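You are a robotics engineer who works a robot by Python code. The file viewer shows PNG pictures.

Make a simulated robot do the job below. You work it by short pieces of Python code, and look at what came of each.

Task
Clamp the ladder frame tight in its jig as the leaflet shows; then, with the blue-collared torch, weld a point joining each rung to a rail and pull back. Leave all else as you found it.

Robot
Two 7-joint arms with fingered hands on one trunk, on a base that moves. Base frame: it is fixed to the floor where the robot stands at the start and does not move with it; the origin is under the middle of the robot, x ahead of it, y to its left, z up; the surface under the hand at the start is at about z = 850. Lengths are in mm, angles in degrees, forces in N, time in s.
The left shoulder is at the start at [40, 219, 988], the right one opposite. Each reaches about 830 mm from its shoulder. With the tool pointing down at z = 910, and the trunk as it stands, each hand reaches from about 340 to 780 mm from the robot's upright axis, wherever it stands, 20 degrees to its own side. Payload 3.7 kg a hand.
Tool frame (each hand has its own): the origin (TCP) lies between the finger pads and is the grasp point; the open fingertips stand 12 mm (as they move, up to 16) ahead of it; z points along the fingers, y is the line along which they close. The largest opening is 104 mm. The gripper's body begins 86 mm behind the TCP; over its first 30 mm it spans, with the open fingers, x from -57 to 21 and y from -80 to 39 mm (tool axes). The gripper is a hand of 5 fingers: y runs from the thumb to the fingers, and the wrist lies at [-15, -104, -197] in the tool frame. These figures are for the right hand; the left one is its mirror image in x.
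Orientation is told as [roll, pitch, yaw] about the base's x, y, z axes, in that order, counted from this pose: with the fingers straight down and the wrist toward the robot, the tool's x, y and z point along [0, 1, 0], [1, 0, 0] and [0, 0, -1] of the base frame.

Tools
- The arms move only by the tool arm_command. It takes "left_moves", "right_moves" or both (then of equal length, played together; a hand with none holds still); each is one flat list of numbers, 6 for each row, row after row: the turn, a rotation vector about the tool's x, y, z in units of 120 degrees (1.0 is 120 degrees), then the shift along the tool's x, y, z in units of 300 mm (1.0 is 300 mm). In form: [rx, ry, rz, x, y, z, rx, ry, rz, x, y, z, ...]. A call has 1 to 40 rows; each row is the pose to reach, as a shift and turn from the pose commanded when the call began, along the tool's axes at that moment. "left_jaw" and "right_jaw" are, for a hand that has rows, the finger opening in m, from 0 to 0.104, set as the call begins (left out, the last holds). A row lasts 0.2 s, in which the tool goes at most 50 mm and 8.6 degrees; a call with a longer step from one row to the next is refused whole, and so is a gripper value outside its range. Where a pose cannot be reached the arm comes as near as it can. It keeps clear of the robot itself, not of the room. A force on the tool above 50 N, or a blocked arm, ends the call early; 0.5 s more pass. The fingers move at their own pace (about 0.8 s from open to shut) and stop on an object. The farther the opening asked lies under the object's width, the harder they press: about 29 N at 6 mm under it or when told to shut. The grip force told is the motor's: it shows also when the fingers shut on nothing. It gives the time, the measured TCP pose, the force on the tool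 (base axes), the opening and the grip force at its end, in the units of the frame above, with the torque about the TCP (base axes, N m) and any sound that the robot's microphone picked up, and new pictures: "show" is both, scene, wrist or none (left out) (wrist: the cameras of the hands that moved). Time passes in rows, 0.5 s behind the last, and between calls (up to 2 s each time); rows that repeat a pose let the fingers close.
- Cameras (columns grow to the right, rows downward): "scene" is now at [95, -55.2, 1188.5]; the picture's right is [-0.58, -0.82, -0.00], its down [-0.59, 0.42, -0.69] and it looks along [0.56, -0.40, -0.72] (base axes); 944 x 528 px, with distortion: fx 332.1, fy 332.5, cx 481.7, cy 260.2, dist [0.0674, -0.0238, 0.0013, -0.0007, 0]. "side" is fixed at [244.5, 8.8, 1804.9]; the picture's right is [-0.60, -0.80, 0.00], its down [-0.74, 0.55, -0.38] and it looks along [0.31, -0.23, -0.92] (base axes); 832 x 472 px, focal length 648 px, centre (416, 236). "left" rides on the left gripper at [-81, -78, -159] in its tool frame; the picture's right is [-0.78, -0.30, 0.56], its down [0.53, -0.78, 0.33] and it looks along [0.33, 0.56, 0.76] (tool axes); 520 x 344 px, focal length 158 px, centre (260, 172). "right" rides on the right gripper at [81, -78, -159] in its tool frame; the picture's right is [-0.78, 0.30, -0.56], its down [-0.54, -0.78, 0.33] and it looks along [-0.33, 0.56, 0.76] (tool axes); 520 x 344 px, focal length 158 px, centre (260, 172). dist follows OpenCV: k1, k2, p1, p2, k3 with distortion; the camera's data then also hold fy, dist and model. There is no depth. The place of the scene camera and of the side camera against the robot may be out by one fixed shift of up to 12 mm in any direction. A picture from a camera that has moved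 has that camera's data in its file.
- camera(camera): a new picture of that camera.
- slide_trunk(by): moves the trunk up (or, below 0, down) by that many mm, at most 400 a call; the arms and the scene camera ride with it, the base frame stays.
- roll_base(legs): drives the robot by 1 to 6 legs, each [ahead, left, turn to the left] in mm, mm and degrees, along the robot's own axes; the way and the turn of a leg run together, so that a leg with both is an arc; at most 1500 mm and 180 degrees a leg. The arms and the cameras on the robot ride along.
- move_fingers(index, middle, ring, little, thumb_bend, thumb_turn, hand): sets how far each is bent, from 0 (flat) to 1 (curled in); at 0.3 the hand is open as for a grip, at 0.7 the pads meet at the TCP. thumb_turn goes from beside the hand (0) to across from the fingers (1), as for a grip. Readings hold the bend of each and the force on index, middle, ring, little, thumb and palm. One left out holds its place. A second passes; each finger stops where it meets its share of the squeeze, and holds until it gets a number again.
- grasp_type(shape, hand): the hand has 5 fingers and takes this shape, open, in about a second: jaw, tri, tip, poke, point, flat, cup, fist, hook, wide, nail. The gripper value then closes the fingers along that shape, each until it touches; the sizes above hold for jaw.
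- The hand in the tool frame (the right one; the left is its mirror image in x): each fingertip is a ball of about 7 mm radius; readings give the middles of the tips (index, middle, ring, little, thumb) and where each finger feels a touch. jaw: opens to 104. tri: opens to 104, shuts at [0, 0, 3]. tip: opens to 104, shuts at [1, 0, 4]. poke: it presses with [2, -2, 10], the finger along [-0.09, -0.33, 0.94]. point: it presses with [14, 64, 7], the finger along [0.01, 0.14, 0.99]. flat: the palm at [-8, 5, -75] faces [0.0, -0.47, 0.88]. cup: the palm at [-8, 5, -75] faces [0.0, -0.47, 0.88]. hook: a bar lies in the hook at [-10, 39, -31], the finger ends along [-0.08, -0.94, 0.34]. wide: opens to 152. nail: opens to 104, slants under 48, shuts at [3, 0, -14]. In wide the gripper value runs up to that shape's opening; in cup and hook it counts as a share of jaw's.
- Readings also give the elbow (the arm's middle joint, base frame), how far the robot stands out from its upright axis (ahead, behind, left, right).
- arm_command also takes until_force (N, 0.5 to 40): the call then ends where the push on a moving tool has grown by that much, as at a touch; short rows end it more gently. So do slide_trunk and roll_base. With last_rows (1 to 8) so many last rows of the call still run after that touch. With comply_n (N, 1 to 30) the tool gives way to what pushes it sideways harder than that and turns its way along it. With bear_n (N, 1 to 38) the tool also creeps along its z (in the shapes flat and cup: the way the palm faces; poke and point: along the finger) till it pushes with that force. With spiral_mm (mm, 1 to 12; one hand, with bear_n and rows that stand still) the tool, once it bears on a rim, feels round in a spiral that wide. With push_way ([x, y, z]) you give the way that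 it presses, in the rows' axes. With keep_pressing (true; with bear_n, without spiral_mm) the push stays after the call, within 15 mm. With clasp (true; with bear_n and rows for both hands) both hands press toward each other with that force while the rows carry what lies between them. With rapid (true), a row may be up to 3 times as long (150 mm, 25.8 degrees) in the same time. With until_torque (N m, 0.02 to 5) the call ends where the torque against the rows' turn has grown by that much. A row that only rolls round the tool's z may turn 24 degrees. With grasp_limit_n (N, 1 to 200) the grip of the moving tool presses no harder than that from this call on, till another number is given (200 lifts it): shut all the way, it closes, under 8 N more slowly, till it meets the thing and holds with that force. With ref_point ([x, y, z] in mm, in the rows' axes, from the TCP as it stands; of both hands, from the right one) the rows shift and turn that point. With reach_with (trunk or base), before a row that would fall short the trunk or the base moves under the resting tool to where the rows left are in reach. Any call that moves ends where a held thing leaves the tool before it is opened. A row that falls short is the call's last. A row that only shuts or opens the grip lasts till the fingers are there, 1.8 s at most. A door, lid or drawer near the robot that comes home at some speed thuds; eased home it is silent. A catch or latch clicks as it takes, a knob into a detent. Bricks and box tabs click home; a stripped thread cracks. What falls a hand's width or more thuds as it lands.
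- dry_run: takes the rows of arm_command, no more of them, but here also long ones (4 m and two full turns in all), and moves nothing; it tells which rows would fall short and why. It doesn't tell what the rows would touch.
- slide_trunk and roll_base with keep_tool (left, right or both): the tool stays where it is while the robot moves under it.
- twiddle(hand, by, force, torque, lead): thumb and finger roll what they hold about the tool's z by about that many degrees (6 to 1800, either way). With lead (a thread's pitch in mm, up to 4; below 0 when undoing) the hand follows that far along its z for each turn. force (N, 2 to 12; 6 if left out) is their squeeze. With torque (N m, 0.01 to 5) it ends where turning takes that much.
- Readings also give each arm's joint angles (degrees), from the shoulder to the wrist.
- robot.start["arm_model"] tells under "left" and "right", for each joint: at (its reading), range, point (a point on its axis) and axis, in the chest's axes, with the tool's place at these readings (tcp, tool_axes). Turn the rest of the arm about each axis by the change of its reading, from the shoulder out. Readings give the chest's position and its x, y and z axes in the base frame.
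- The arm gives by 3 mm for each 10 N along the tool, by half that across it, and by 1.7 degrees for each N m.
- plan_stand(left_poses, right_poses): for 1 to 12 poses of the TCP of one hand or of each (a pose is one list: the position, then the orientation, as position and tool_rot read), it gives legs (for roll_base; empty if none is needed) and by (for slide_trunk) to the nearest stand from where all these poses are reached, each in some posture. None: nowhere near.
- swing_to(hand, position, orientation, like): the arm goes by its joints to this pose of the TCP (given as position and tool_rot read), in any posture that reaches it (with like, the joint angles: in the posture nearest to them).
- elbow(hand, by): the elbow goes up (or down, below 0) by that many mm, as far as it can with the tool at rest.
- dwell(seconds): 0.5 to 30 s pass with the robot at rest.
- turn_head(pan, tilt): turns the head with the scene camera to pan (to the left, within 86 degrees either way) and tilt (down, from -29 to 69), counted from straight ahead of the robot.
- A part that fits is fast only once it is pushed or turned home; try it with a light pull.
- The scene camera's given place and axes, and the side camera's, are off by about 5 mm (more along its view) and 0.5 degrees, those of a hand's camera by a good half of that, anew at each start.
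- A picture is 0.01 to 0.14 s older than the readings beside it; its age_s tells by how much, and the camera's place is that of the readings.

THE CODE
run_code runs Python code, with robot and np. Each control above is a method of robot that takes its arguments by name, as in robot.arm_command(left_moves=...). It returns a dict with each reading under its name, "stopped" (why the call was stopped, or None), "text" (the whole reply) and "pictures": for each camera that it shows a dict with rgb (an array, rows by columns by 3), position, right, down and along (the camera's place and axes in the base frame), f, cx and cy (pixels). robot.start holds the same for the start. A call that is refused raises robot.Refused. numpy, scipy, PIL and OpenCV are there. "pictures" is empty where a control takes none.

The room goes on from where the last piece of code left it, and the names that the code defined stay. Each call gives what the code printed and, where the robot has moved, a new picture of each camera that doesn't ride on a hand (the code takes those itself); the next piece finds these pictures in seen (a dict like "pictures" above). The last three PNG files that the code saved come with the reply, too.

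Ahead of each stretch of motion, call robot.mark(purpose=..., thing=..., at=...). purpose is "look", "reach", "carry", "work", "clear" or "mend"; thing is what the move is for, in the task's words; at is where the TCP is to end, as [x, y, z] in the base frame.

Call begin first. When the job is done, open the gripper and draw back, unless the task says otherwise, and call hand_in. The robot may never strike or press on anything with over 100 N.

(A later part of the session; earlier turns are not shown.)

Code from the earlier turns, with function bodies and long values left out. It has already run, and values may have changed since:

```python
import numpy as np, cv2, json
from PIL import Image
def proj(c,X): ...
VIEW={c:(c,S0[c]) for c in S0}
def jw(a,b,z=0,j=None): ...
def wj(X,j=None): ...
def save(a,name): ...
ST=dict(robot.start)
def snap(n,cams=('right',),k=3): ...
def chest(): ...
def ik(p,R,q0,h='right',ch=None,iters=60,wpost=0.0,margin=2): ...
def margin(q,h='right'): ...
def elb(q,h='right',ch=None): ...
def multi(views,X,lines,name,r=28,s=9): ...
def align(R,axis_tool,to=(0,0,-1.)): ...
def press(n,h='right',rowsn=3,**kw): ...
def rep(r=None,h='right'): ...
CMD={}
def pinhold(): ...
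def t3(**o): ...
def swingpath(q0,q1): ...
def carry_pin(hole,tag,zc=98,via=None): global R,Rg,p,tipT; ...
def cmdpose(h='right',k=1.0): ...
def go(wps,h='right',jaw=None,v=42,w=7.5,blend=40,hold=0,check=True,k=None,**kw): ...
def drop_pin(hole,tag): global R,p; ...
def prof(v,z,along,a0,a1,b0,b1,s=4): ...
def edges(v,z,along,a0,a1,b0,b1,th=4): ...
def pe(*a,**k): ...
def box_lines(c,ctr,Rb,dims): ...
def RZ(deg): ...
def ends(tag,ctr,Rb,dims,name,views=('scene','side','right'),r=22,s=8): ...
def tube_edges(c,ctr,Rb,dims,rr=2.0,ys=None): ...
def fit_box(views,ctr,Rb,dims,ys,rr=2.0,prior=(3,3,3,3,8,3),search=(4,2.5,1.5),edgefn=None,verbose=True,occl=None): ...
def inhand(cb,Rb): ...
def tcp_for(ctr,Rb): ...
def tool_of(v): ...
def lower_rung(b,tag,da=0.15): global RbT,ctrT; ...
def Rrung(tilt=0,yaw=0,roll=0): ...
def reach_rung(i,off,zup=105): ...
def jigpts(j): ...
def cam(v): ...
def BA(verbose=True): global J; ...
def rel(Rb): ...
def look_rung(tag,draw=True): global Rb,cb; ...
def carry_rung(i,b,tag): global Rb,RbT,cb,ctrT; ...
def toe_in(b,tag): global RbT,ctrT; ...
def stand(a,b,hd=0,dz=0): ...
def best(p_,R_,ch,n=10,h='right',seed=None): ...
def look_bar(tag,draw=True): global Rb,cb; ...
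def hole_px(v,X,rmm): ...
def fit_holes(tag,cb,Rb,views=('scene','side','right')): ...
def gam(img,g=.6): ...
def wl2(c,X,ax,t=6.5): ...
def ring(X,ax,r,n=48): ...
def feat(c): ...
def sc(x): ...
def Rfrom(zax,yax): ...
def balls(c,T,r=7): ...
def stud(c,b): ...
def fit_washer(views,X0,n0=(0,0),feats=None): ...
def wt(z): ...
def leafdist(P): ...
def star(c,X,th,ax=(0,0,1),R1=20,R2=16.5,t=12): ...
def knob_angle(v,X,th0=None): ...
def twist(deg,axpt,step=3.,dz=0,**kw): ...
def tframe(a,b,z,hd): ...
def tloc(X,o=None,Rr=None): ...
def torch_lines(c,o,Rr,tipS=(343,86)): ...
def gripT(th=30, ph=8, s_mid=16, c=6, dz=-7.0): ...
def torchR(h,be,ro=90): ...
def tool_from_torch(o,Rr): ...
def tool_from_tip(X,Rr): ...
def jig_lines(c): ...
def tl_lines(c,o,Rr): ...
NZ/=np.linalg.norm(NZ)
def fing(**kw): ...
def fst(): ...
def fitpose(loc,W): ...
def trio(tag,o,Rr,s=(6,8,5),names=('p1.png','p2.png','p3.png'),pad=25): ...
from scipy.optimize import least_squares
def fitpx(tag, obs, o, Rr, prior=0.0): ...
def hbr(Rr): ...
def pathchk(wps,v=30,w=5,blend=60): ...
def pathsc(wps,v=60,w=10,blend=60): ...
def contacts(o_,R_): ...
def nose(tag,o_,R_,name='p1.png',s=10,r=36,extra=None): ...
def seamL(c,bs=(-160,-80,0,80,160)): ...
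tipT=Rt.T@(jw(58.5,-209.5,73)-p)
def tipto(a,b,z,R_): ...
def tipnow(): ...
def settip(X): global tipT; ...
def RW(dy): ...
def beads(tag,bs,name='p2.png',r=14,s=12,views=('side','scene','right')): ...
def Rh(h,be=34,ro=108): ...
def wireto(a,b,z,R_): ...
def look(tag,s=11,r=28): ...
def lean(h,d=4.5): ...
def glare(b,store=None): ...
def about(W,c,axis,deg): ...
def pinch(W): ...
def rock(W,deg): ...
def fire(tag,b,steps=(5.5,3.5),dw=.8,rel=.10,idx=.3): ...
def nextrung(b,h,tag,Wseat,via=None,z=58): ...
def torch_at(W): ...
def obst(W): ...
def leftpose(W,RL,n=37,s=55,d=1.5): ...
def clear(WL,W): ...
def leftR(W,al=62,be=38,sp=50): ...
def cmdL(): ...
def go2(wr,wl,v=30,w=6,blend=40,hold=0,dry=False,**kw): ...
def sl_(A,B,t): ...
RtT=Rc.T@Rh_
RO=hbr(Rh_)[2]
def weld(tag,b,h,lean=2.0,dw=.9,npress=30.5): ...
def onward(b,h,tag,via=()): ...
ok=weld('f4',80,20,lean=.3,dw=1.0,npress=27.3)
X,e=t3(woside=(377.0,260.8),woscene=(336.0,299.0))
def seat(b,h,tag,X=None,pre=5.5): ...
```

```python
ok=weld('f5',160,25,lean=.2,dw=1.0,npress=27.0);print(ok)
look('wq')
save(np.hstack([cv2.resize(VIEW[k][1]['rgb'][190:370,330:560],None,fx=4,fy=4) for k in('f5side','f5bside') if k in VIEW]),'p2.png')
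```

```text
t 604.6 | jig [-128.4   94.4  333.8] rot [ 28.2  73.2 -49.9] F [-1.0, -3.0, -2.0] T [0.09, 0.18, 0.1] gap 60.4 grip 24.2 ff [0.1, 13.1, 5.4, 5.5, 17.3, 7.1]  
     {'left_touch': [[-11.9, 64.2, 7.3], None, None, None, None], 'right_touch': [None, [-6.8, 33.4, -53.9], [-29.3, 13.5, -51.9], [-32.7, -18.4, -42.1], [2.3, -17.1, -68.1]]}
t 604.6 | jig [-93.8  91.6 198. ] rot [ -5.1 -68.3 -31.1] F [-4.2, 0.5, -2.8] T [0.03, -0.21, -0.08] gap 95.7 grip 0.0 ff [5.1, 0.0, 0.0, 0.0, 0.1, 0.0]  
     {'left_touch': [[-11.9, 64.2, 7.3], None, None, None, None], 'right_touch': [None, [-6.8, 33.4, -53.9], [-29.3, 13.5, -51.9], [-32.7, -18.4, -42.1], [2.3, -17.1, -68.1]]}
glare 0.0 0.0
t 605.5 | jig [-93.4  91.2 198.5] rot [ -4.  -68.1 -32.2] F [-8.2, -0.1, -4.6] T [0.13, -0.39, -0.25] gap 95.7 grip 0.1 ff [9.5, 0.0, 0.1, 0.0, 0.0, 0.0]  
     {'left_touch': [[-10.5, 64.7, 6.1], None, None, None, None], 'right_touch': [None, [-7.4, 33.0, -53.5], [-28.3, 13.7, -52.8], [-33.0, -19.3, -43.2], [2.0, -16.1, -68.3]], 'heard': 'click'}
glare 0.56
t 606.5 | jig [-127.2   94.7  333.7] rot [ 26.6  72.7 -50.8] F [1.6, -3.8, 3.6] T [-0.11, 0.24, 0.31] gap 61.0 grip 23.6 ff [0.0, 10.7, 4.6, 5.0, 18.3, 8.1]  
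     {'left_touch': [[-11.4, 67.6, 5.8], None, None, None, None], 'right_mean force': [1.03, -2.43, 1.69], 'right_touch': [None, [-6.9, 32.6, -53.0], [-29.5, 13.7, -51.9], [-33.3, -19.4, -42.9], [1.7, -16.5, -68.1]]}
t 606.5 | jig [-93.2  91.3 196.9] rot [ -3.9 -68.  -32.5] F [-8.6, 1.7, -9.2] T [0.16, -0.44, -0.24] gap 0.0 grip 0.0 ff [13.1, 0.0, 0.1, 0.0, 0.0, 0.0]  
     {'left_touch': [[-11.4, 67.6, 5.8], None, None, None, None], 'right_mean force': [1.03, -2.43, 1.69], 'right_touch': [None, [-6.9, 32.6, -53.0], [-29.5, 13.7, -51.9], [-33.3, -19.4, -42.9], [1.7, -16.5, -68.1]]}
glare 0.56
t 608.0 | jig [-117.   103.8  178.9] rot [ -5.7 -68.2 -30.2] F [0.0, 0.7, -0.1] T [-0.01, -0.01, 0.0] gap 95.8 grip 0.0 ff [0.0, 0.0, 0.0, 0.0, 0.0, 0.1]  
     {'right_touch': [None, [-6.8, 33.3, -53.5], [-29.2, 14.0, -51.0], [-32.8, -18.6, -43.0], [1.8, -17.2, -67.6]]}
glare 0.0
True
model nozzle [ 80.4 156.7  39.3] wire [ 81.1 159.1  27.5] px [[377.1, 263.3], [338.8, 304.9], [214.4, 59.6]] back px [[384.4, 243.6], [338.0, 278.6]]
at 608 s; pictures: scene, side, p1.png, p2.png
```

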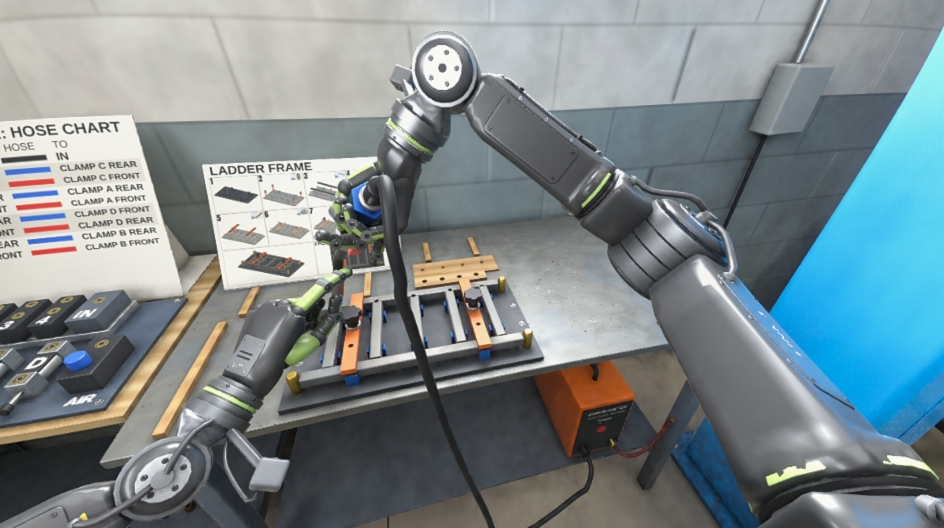

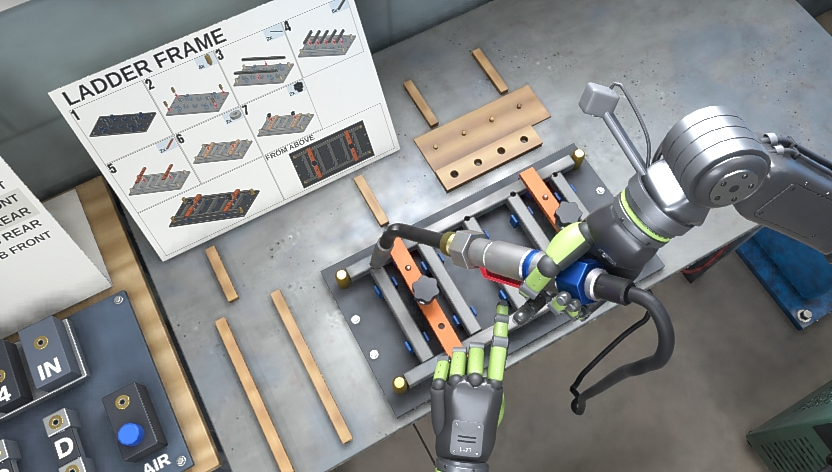

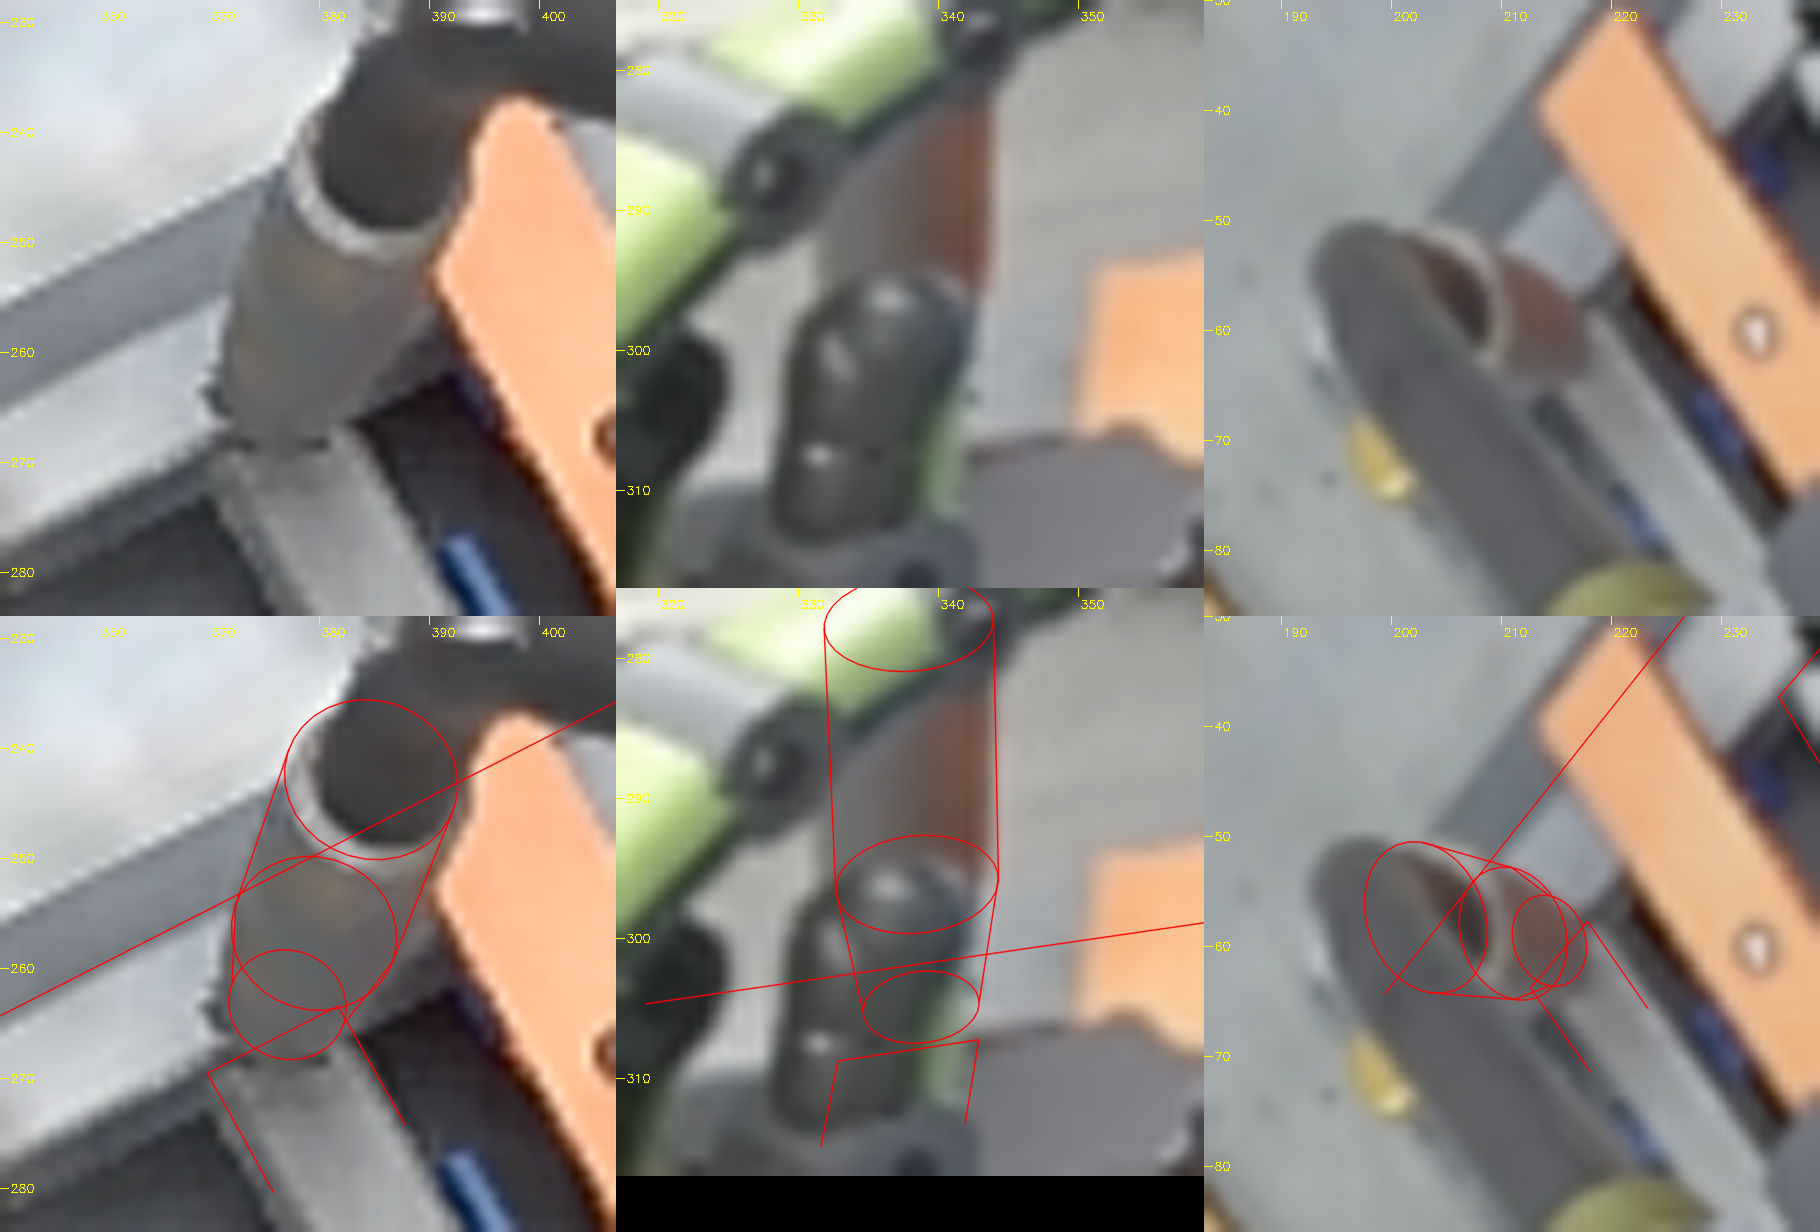

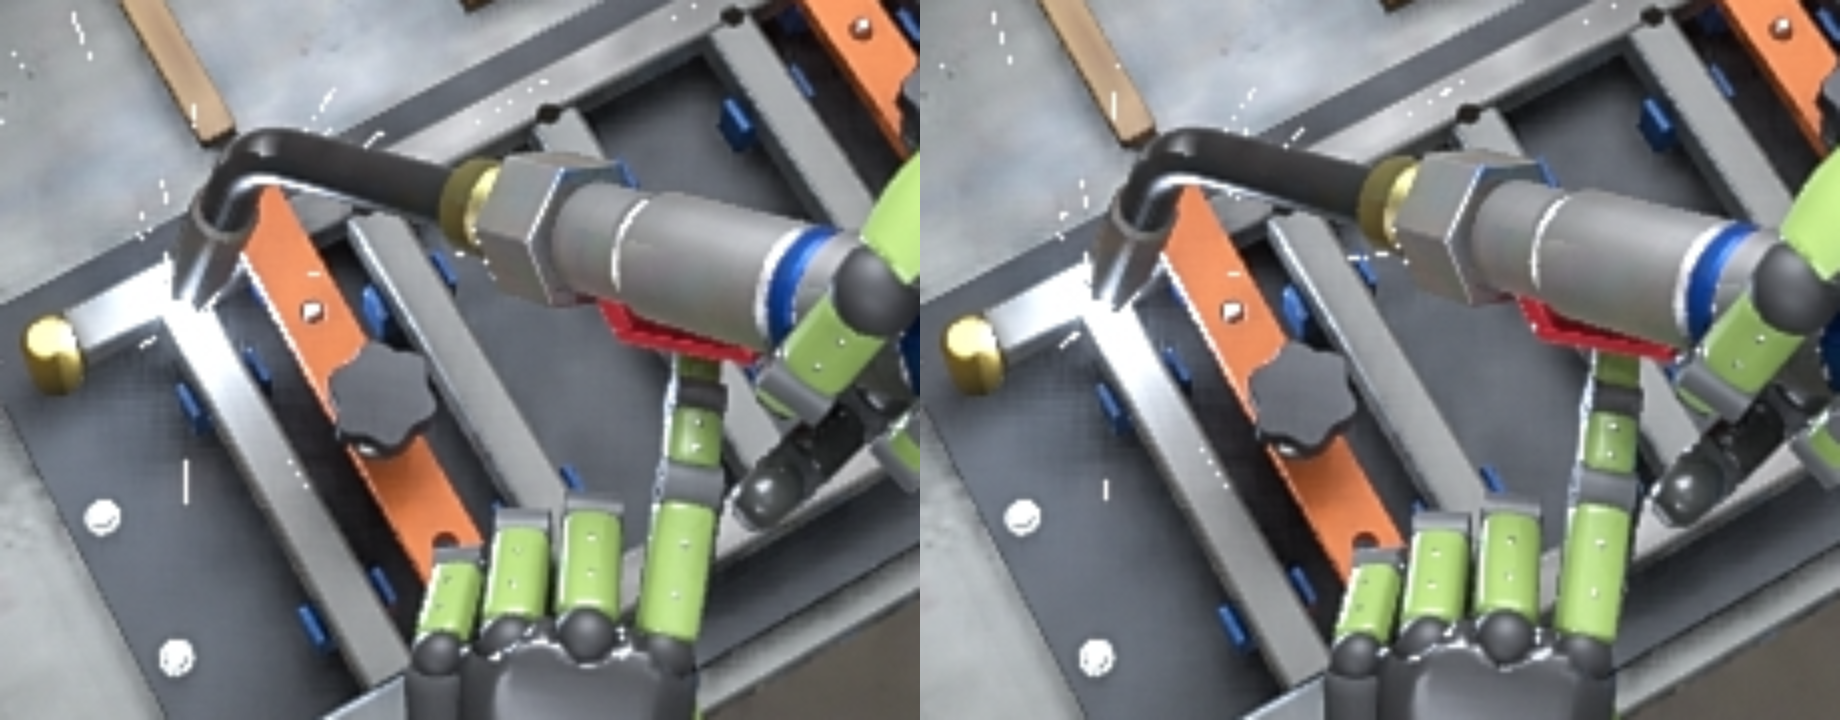

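```python
W=CMD['right'];up=(W[0]+np.array([-7,1,24.]),W[1]);Wt=wireto(20,110,135,Rh(22,38,RO));L0=cmdL();RL=L0[1]
robot.mark(purpose='clear',thing='torch, pull back from the last weld',at=[float(x) for x in Wt[0]])
WL=(L0[0]+np.array([-45,85,20.]),RL)
r=go2([up,wireto(62,150,95,Rh(24,39,RO)),Wt],[(L0[0]+np.array([-22,45,0.]),RL),WL],v=16,w=2.5,blend=25,hold=1);fst()
snap('wr',('right','scene','side','left'))
beads('wr',[-160,-80,0,80,160],s=13,views=('side','scene','right','left'))
```

```text
t 611.4 | jig [-200.1   55.2  430.8] rot [ 34.7  73.  -46.6] F [0.3, -0.8, -11.3] T [0.48, 0.15, 0.04] gap 60.4 grip 25.3 ff [0.0, 15.3, 6.3, 5.9, 16.3, 6.5]  
     {'right_touch': [None, [-6.7, 33.1, -53.3], [-28.7, 14.2, -51.6], [-32.9, -18.1, -43.4], [2.0, -16.7, -68.3]]}
t 611.4 | jig [-173.2  182.8  198.1] rot [ -6.  -68.2 -29.9] F [-0.8, -0.6, 0.1] T [0.0, 0.01, 0.0] gap 95.8 grip 0.0 ff [0.1, 0.0, 0.1, 0.0, 0.1, 0.0]  
     {'right_touch': [None, [-6.7, 33.1, -53.3], [-28.7, 14.2, -51.6], [-32.9, -18.1, -43.4], [2.0, -16.7, -68.3]]}
   bend [0.0, 0.67, 0.89, 0.88, 0.89, 0.94] tips [[9.7, 99.8, -30.0], [-11.2, 12.8, 2.2], [-22.5, -26.0, -38.0], [-34.2, -19.9, -42.5], [6.3, 25.6, -22.1]]
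   touch [None, [-6.7, 33.1, -53.3], [-28.7, 14.2, -51.6], [-32.9, -18.1, -43.4], [2.0, -16.7, -68.3]]
at 611 s; pictures: scene, side, p2.png
```

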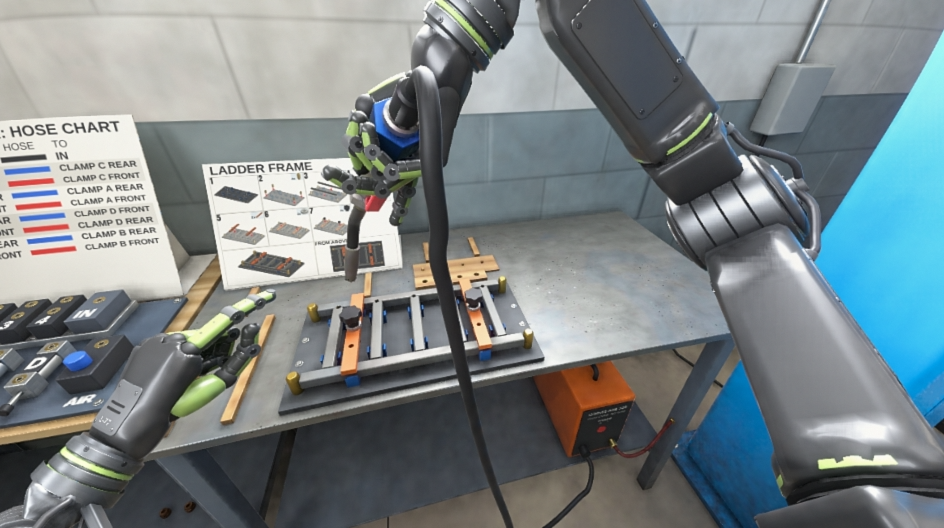

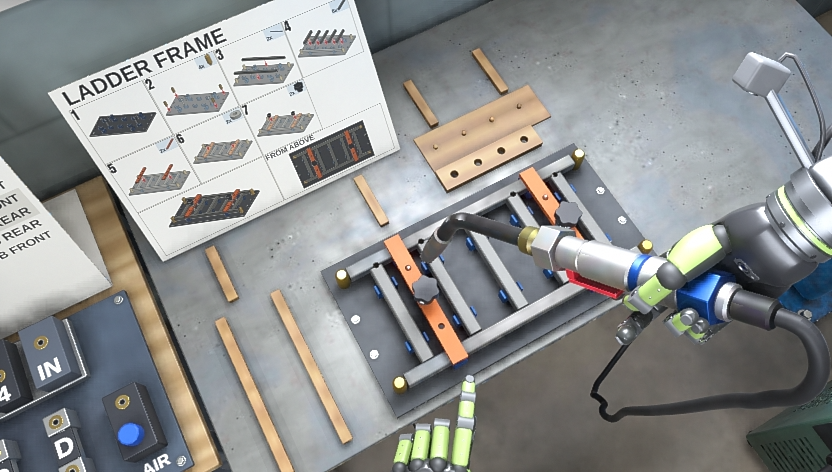

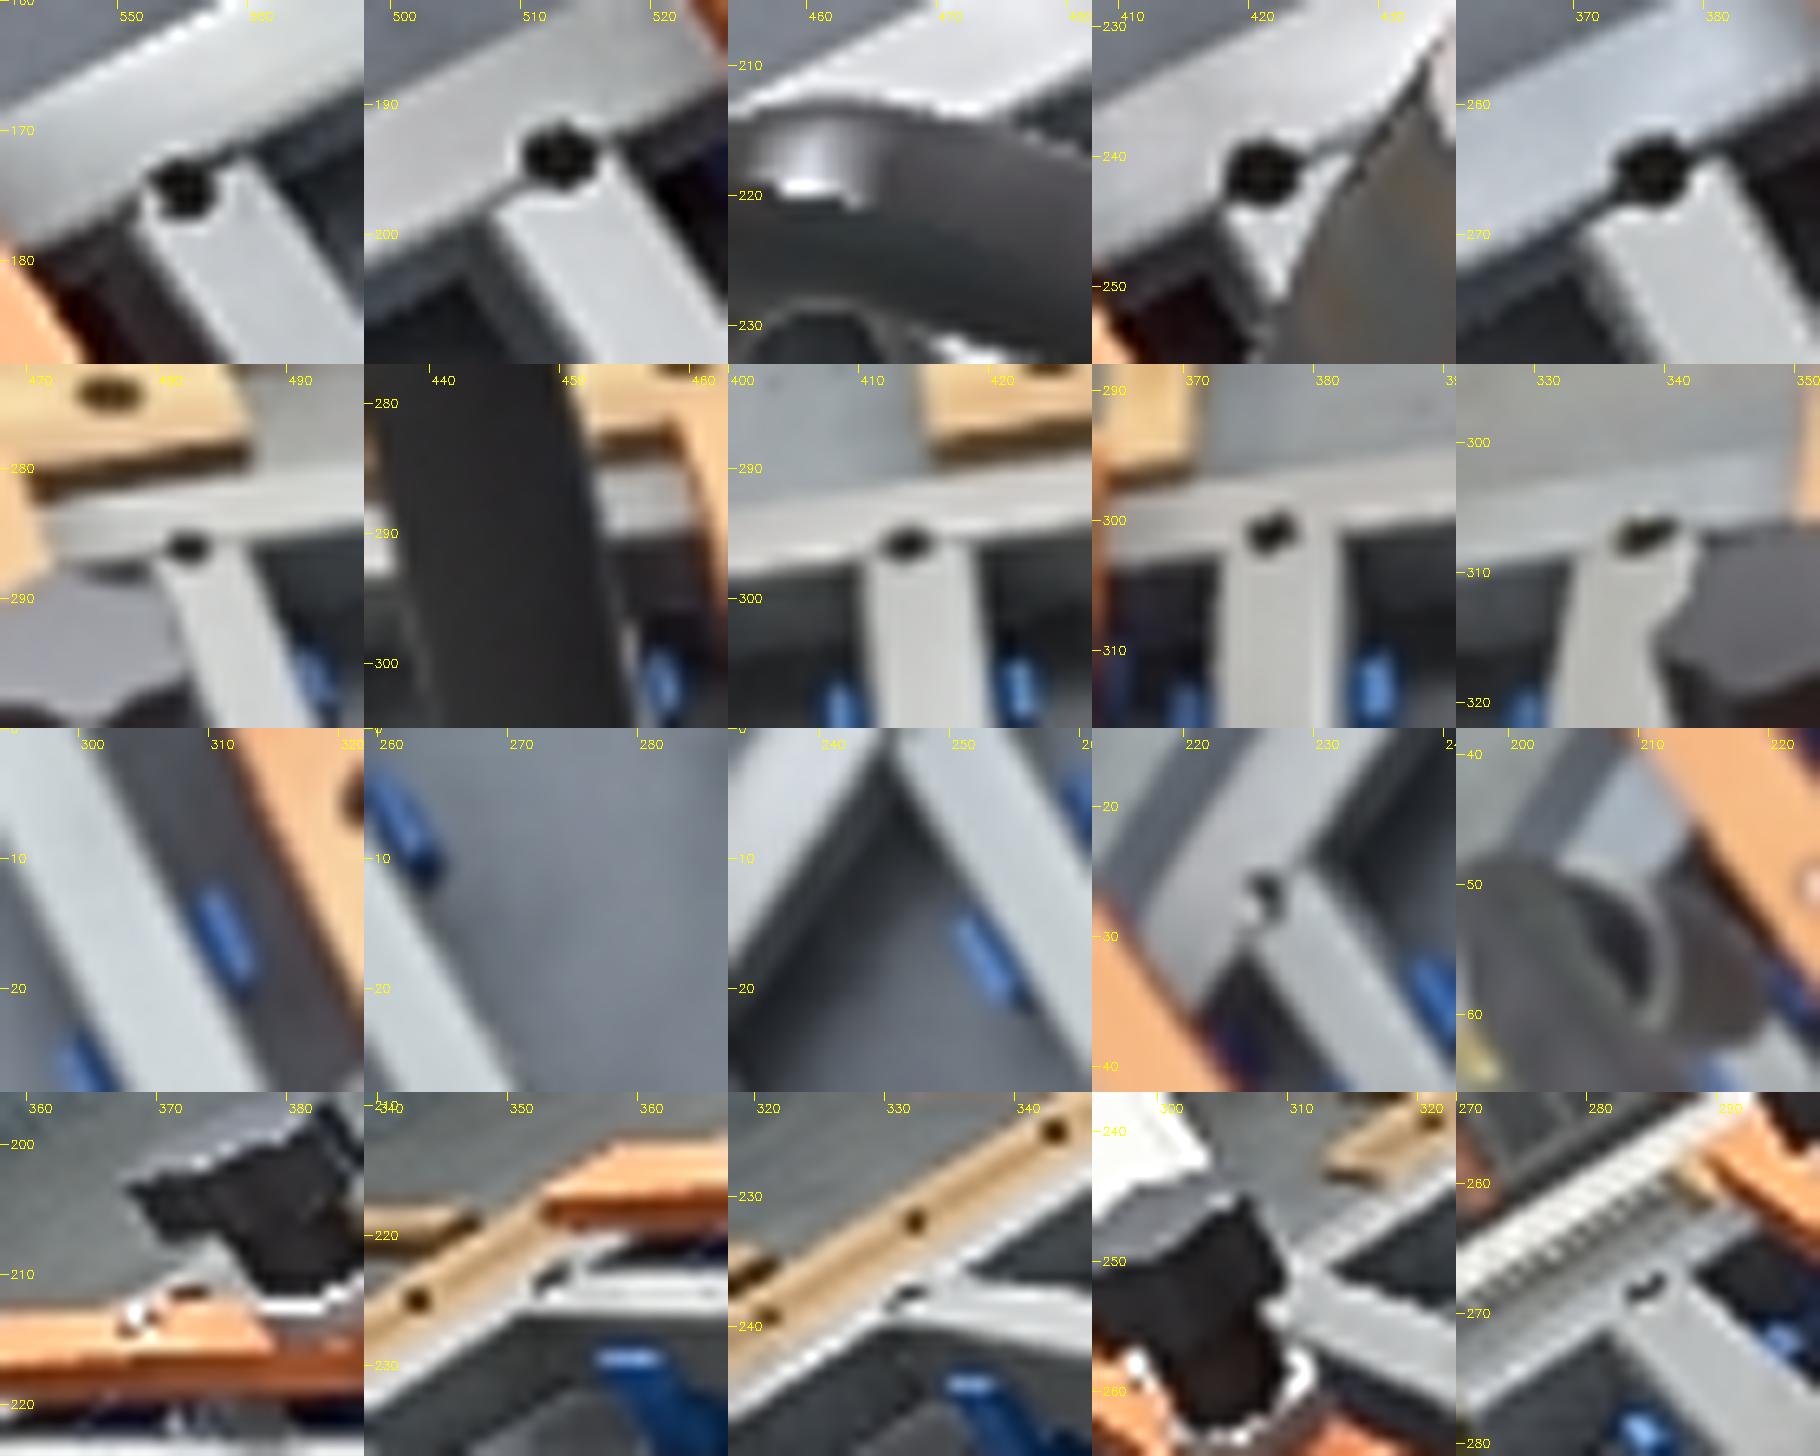

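```python
from scipy.ndimage import gaussian_filter
def beadfit(view,b,ref):
    c=cam(view);im=c['rgb'].astype(float).mean(2);bg=cam(ref)['rgb'].astype(float).mean(2)
    u,w=proj(c,jw(80,b,32))[0];x0,y0=int(u)-7,int(w)-7
    I=im[y0:y0+15,x0:x0+15];B=bg[y0:y0+15,x0:x0+15]
    ss=6;yy,xx=np.mgrid[0:15*ss,0:15*ss];uu=x0+(xx+.5)/ss;vv=y0+(yy+.5)/ss
    P0=proj(c,jw(80,b,32))[0];A=np.column_stack([proj(c,jw(81,b,32))[0]-P0,proj(c,jw(80,b+1,32))[0]-P0]);Ai=np.linalg.inv(A)
    da=Ai[0,0]*(uu-P0[0])+Ai[0,1]*(vv-P0[1]);db=Ai[1,0]*(uu-P0[0])+Ai[1,1]*(vv-P0[1])
    def res(x):
        m=1/(1+np.exp((np.hypot(da-x[0],db-x[1])-x[2])/.12));m=m.reshape(15,ss,15,ss).mean((1,3))
        m=m+x[4]*(m-gaussian_filter(m,1.0))
        return (B*x[3]*(1-m)+25*m-I).ravel()
    s=least_squares(res,[0,0,4,1,.3]);return np.round([80+s.x[0],b+s.x[1],2*s.x[2],np.sqrt(np.mean(s.fun**2))],2)
for b,vs in((-160,('wrside','wlside','weside')),(-80,('wrside','wlside','woside')),(0,('woside','wlside')),(80,('wrside','woside')),(160,('wrside',))):
    for v in vs: print(b,v,beadfit(v,b,'t10side'))
```

```text
-160 wrside [  78.9  -159.78    7.98   12.65]
-160 wlside [  78.9  -159.78    7.98   12.63]
-160 weside [  78.87 -159.77    8.01   12.87]
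-80 wrside [ 82.08 -83.19   8.87   7.58]
-80 wlside [ 82.09 -83.21   8.89   8.1 ]
-80 woside [ 82.09 -83.19   8.87   7.83]
0 woside [80.98  0.79  8.53 26.56]
0 wlside [81.02  0.88  7.98 61.75]
80 wrside [82.08 81.2   8.22 43.06]
80 woside [88.62 74.16 20.18 37.25]
160 wrside [ 81.01 158.58   8.81  11.58]
at 611 s; pictures: none, as the robot has not moved
```

```python
from scipy.ndimage import map_coordinates
def prof(view,b,bs,aa):
    c=cam(view);im=c['rgb'].astype(float).mean(2);out=[]
    for a in aa:
        q=proj(c,[jw(a,b+s,32) for s in bs]);out.append(map_coordinates(im,[q[:,1]-.5,q[:,0]-.5],order=1).mean())
    return np.round(out).astype(int)
aa=np.arange(73,88,1.);print('a    ',aa.astype(int))
for b in(-160,-80,0,80,160): print(b,'before',prof('t10side',b,np.linspace(-5,5,11),aa))
for b,v,bc in((-160,'wrside',-159.8),(-80,'wrside',-83.2),(0,'woside',.8),(80,'wrside',81.2),(160,'wrside',158.6)): print(b,'after ',prof(v,bc,[-.5,0,.5],aa))
def ortho(view,b,r=16,s=14):
    c=cam(view);g=np.arange(-r,r,1/s);A,B=np.meshgrid(80-g,b-g,indexing='ij')
    P=np.array([jw(0,0,32)+(jw(1,0,0)-jw(0,0,0))*x+(jw(0,1,0)-jw(0,0,0))*y for x,y in zip(A[::8,::8].ravel(),B[::8,::8].ravel())]);q=proj(c,P).reshape(A[::8,::8].shape+(2,)).astype(np.float32)
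    q=cv2.resize(q,(len(g),len(g)));return cv2.remap(c['rgb'],q[...,0]-.5,q[...,1]-.5,cv2.INTER_CUBIC)
Image.fromarray(np.vstack([np.hstack([ortho('t10side',b,s=11) for b in(160,80,0,-80,-160)]),np.hstack([ortho(v,b,s=11) for b,v in((160,'wrside'),(80,'wrside'),(0,'woside'),(-80,'wrside'),(-160,'wrside'))])])).save('p1.png')
```

```text
a     [73 74 75 76 77 78 79 80 81 82 83 84 85 86 87]
-160 before [199 199 200 202 203 185 134  94 105 146 178 192 194 195 196]
-80 before [212 211 210 209 210 213 205 170 138 150 183 200 199 195 192]
0 before [215 215 214 214 215 204 153 100 103 147 199 230 232 228 227]
80 before [208 207 206 205 206 208 200 166 134 147 179 200 203 201 201]
160 before [199 199 199 200 202 202 170 111  99 141 181 198 199 198 198]
-160 after  [207 176 106  53  25  24  27  24  23  56 116 172 199 198 196]
-80 after  [203 206 212 214 188 120  51  26  29  29  29  40  62 105 160]
0 after  [206 211 218 181 100  48  24  28  32  25  23  55 108 196 244]
80 after  [178 201 207 214 176  96  46  23  27  31  26  27  46  87 153]
160 after  [201 207 213 165  84  39  22  30  32  27  31  53 112 172 198]
at 611 s; pictures: p1.png
```

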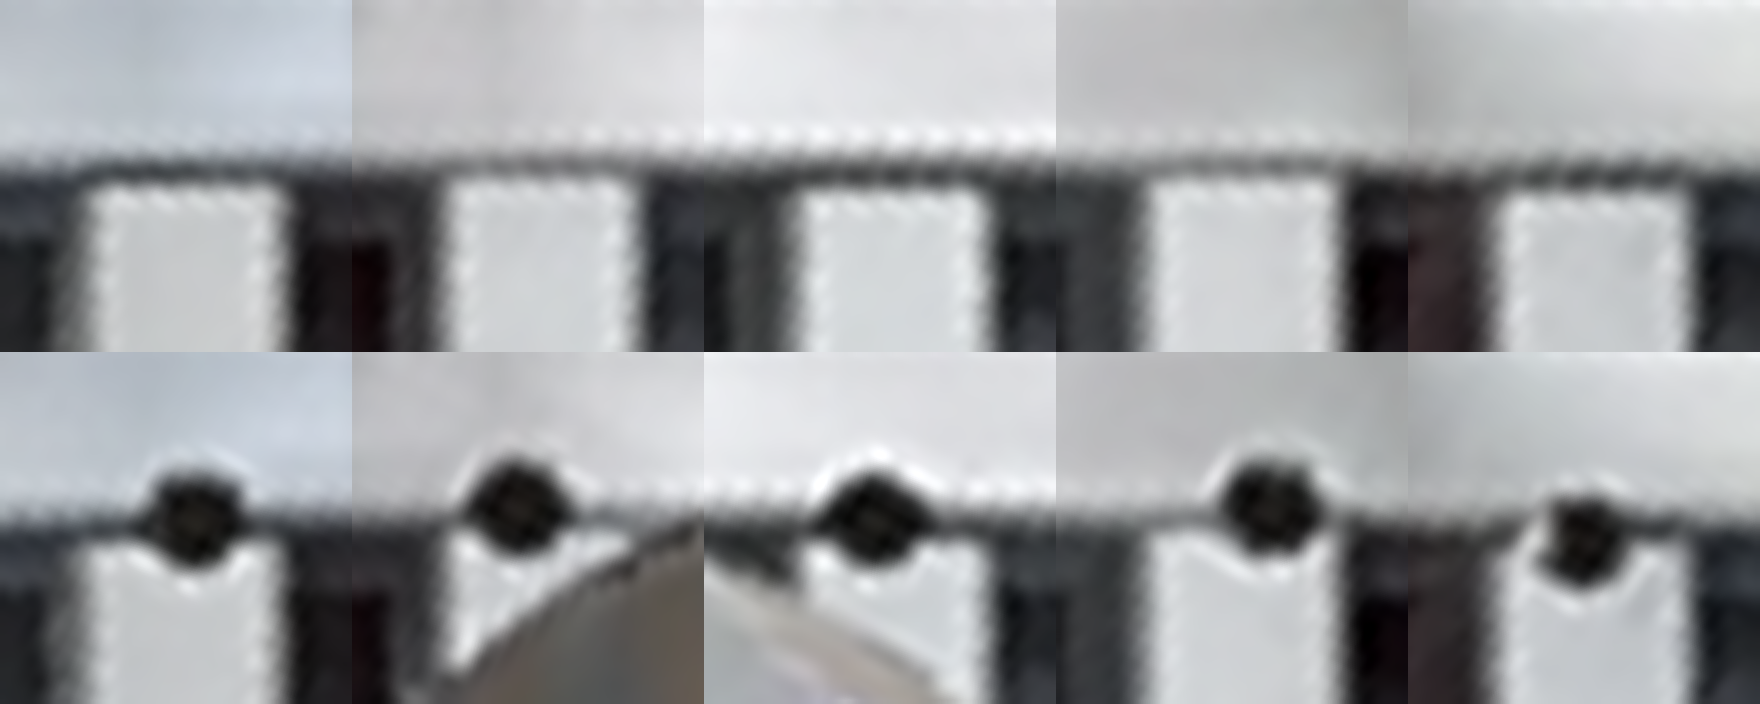

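```python
qR=np.array(ST['right_joint angles'],float);qL=np.array(ST['left_joint angles'],float)
for h in(4,8,12,16):
    Ws=wireto(80,-163,32,Rh(h,40,RO));q,e=ik(*Ws,qR,iters=150);print(h,wj(Ws[0]).round(),q.round(),round(margin(q)))
    for nm,R__ in(('same',CMD['left'][1]),('ride',leftR(Ws))):
        WL=leftpose(Ws,R__,n=27);q,e=ik(*WL,qL,'left',iters=150);print('   ',nm,wj(WL[0]).round(),q.round(),round(margin(q,'left')),round(e,1),np.round(clear(WL,Ws)),elb(q,'left',chest()).round())
h1=9;Ws=wireto(80,-163,32,Rh(h1,40,RO));Wh=wireto(76,-163,48,Rh(h1,40,RO));RL1=leftR(Ws);WL=leftpose(Ws,RL1,n=66,d=52)
wr=[wireto(55,-140,115,Rh(h1+1,39,RO)),Wh]
sr,sl=go2(wr,[(WL[0]+[-20,120,30],RL1),WL],v=32,w=3,blend=50,dry=True)
print([wj(W[0]+W[1]@(tipT+12*RtT@NZ)).round().tolist() for W in sr])
```

```text
4 [-136. -147.  335.] [ 87.  64. -50.  96. 112. -92. 143.] 23
    same [-111. -168.  201.] [ 69.  -1. -90.  89. -42. -49. 106.] 22 0.0 [  8. 127.] [ 139.   15. 1046.]
    ride [ -95. -157.  205.] [ 71.   5. -87.  83. -61. -24. 120.] 28 0.2 [ 17. 135.] [ 145.   48. 1059.]
8 [-137. -162.  335.] [ 86.  64. -49.  92. 114. -96. 136.] 19
    same [-109. -180.  201.] [ 69.  -4. -90.  86. -42. -48. 106.] 19 0.0 [ 10. 127.] [ 138.    2. 1047.]
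    ride [ -99. -173.  203.] [ 71.   1. -90.  84. -50. -33. 112.] 24 0.0 [ 15. 131.] [ 145.   27. 1060.]
12 [-136. -178.  335.] [ 86.  63. -48.  87. 115. -99. 130.] 16
    same [-106. -192.  201.] [ 69.  -6. -90.  83. -42. -48. 107.] 17 0.1 [ 11. 127.] [ 136.  -11. 1048.]
    ride [-102. -189.  202.] [ 70.  -4. -90.  83. -45. -42. 108.] 19 0.0 [ 14. 129.] [ 140.    1. 1054.]
16 [-135. -193.  335.] [  87.   62.  -48.   82.  116. -103.  123.] 12
    same [-102. -204.  201.] [ 69.  -8. -90.  80. -43. -47. 107.] 15 0.1 [ 13. 127.] [ 134.  -23. 1049.]
    ride [-103. -206.  201.] [ 68.  -9. -90.  80. -42. -49. 107.] 14 0.1 [ 12. 127.] [ 132.  -28. 1047.]
12 every row is in reach
left fingertips at the last pose, as now bent (base frame): [[298.0, -423.0, 1102.0], [270.0, -343.0, 1061.0], [278.0, -330.0, 1062.0], [285.0, -319.0, 1064.0], [273.0, -395.0, 1082.0]]
right fingertips at the last pose, as now bent (base frame): [[292.0, -493.0, 1127.0], [271.0, -435.0, 1200.0], [248.0, -460.0, 1246.0], [237.0, -463.0, 1239.0], [283.0, -465.0, 1197.0]]
[[158.0, 125.0], [153.0, 127.0], [147.0, 129.0], [148.0, 132.0], [148.0, 134.0], [145.0, 137.0], [143.0, 136.0], [139.0, 132.0], [119.0, 125.0], [95.0, 117.0], [80.0, 112.0], [76.0, 110.0]]
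[[21.0, 105.0, 135.0], [23.0, 88.0, 133.0], [28.0, 62.0, 131.0], [33.0, 25.0, 128.0], [39.0, -14.0, 125.0], [44.0, -53.0, 122.0], [49.0, -92.0, 119.0], [55.0, -129.0, 109.0], [64.0, -150.0, 86.0], [71.0, -157.0, 65.0], [75.0, -162.0, 52.0], [76.0, -163.0, 48.0]]
at 611 s; pictures: scene, side
```

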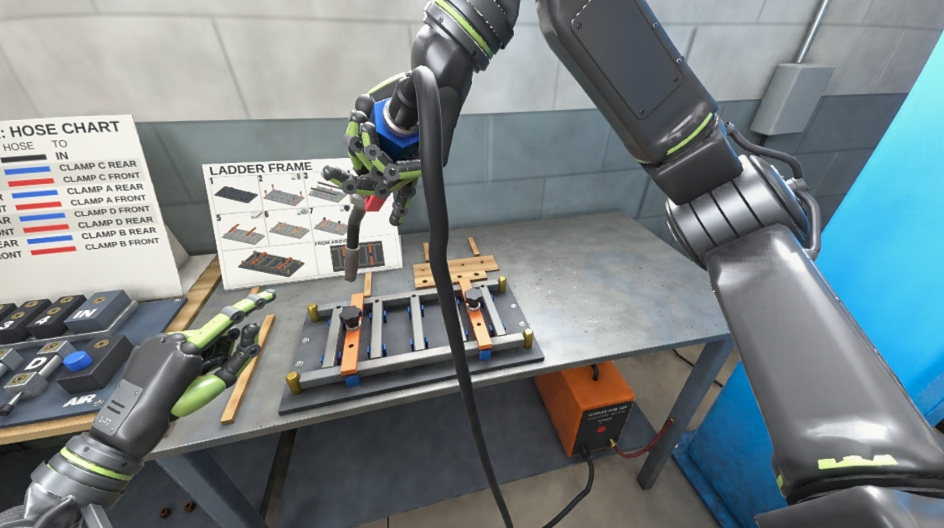

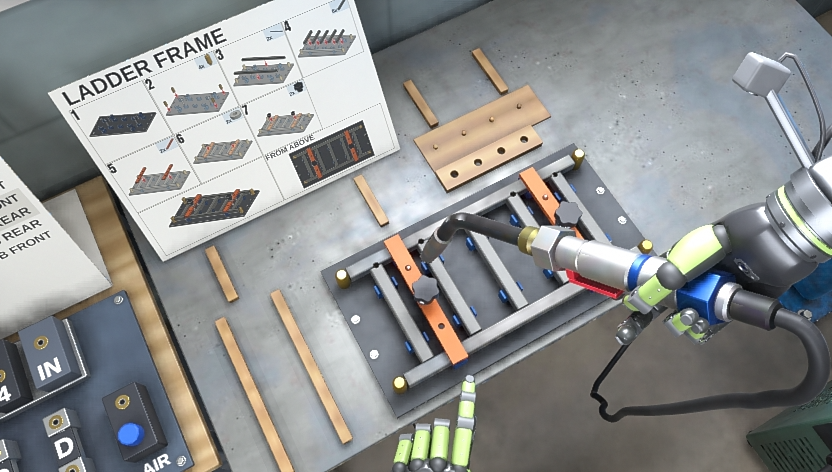

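```python
h1=7;Ws=wireto(80,-163,32,Rh(h1,40,RO));Wh=wireto(76,-163,48,Rh(h1,40,RO));RL1=leftR(Ws);WL=leftpose(Ws,RL1,n=66,d=55)
robot.mark(purpose='mend',thing='weld point of rung 1, which reaches too little onto the rail',at=[float(x) for x in Wh[0]])
r=go2([wireto(58,-145,112,Rh(h1+1,39,RO)),Wh],[(WL[0]+[-20,120,30],RL1),WL],v=24,w=2.5,blend=50,hold=2);fst()
look('ws')
```

```text
t 615.6 | jig [-139.9 -158.3  352.2] rot [ 28.8  73.3 -66.9] F [0.8, 0.2, -10.7] T [0.43, 0.03, -0.02] gap 60.6 grip 25.3 ff [0.0, 15.5, 6.2, 6.2, 16.1, 6.1]  
     {'right_mean force': [-0.06, -0.1, -11.02], 'right_touch': [None, [-6.9, 33.3, -53.8], [-30.2, 14.0, -52.0], [-32.3, -17.7, -42.9], [1.6, -16.7, -67.9]]}
t 615.6 | jig [-123.8 -107.7  183. ] rot [ 17.6 -67.  -61.6] F [0.0, 0.6, -0.8] T [0.01, 0.03, -0.02] gap 95.8 grip 0.1 ff [0.0, 0.0, 0.0, 0.0, 0.0, 0.1]  
     {'right_mean force': [-0.06, -0.1, -11.02], 'right_touch': [None, [-6.9, 33.3, -53.8], [-30.2, 14.0, -52.0], [-32.3, -17.7, -42.9], [1.6, -16.7, -67.9]]}
   bend [0.0, 0.67, 0.89, 0.88, 0.89, 0.94] tips [[9.7, 99.8, -30.0], [-11.2, 12.8, 2.2], [-22.5, -26.0, -38.0], [-34.2, -19.9, -42.5], [6.3, 25.6, -22.1]]
   touch [None, [-6.9, 33.3, -53.8], [-30.2, 14.0, -52.0], [-32.3, -17.7, -42.9], [1.6, -16.7, -67.9]]
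model nozzle [  74.6 -165.    59.8] wire [  76. -163.   48.] px [[563.1, 166.8], [484.8, 278.2], [217.5, 58.8]] back px [[583.3, 144.1], [491.3, 253.5]]
at 616 s; pictures: scene, side, p1.png
```

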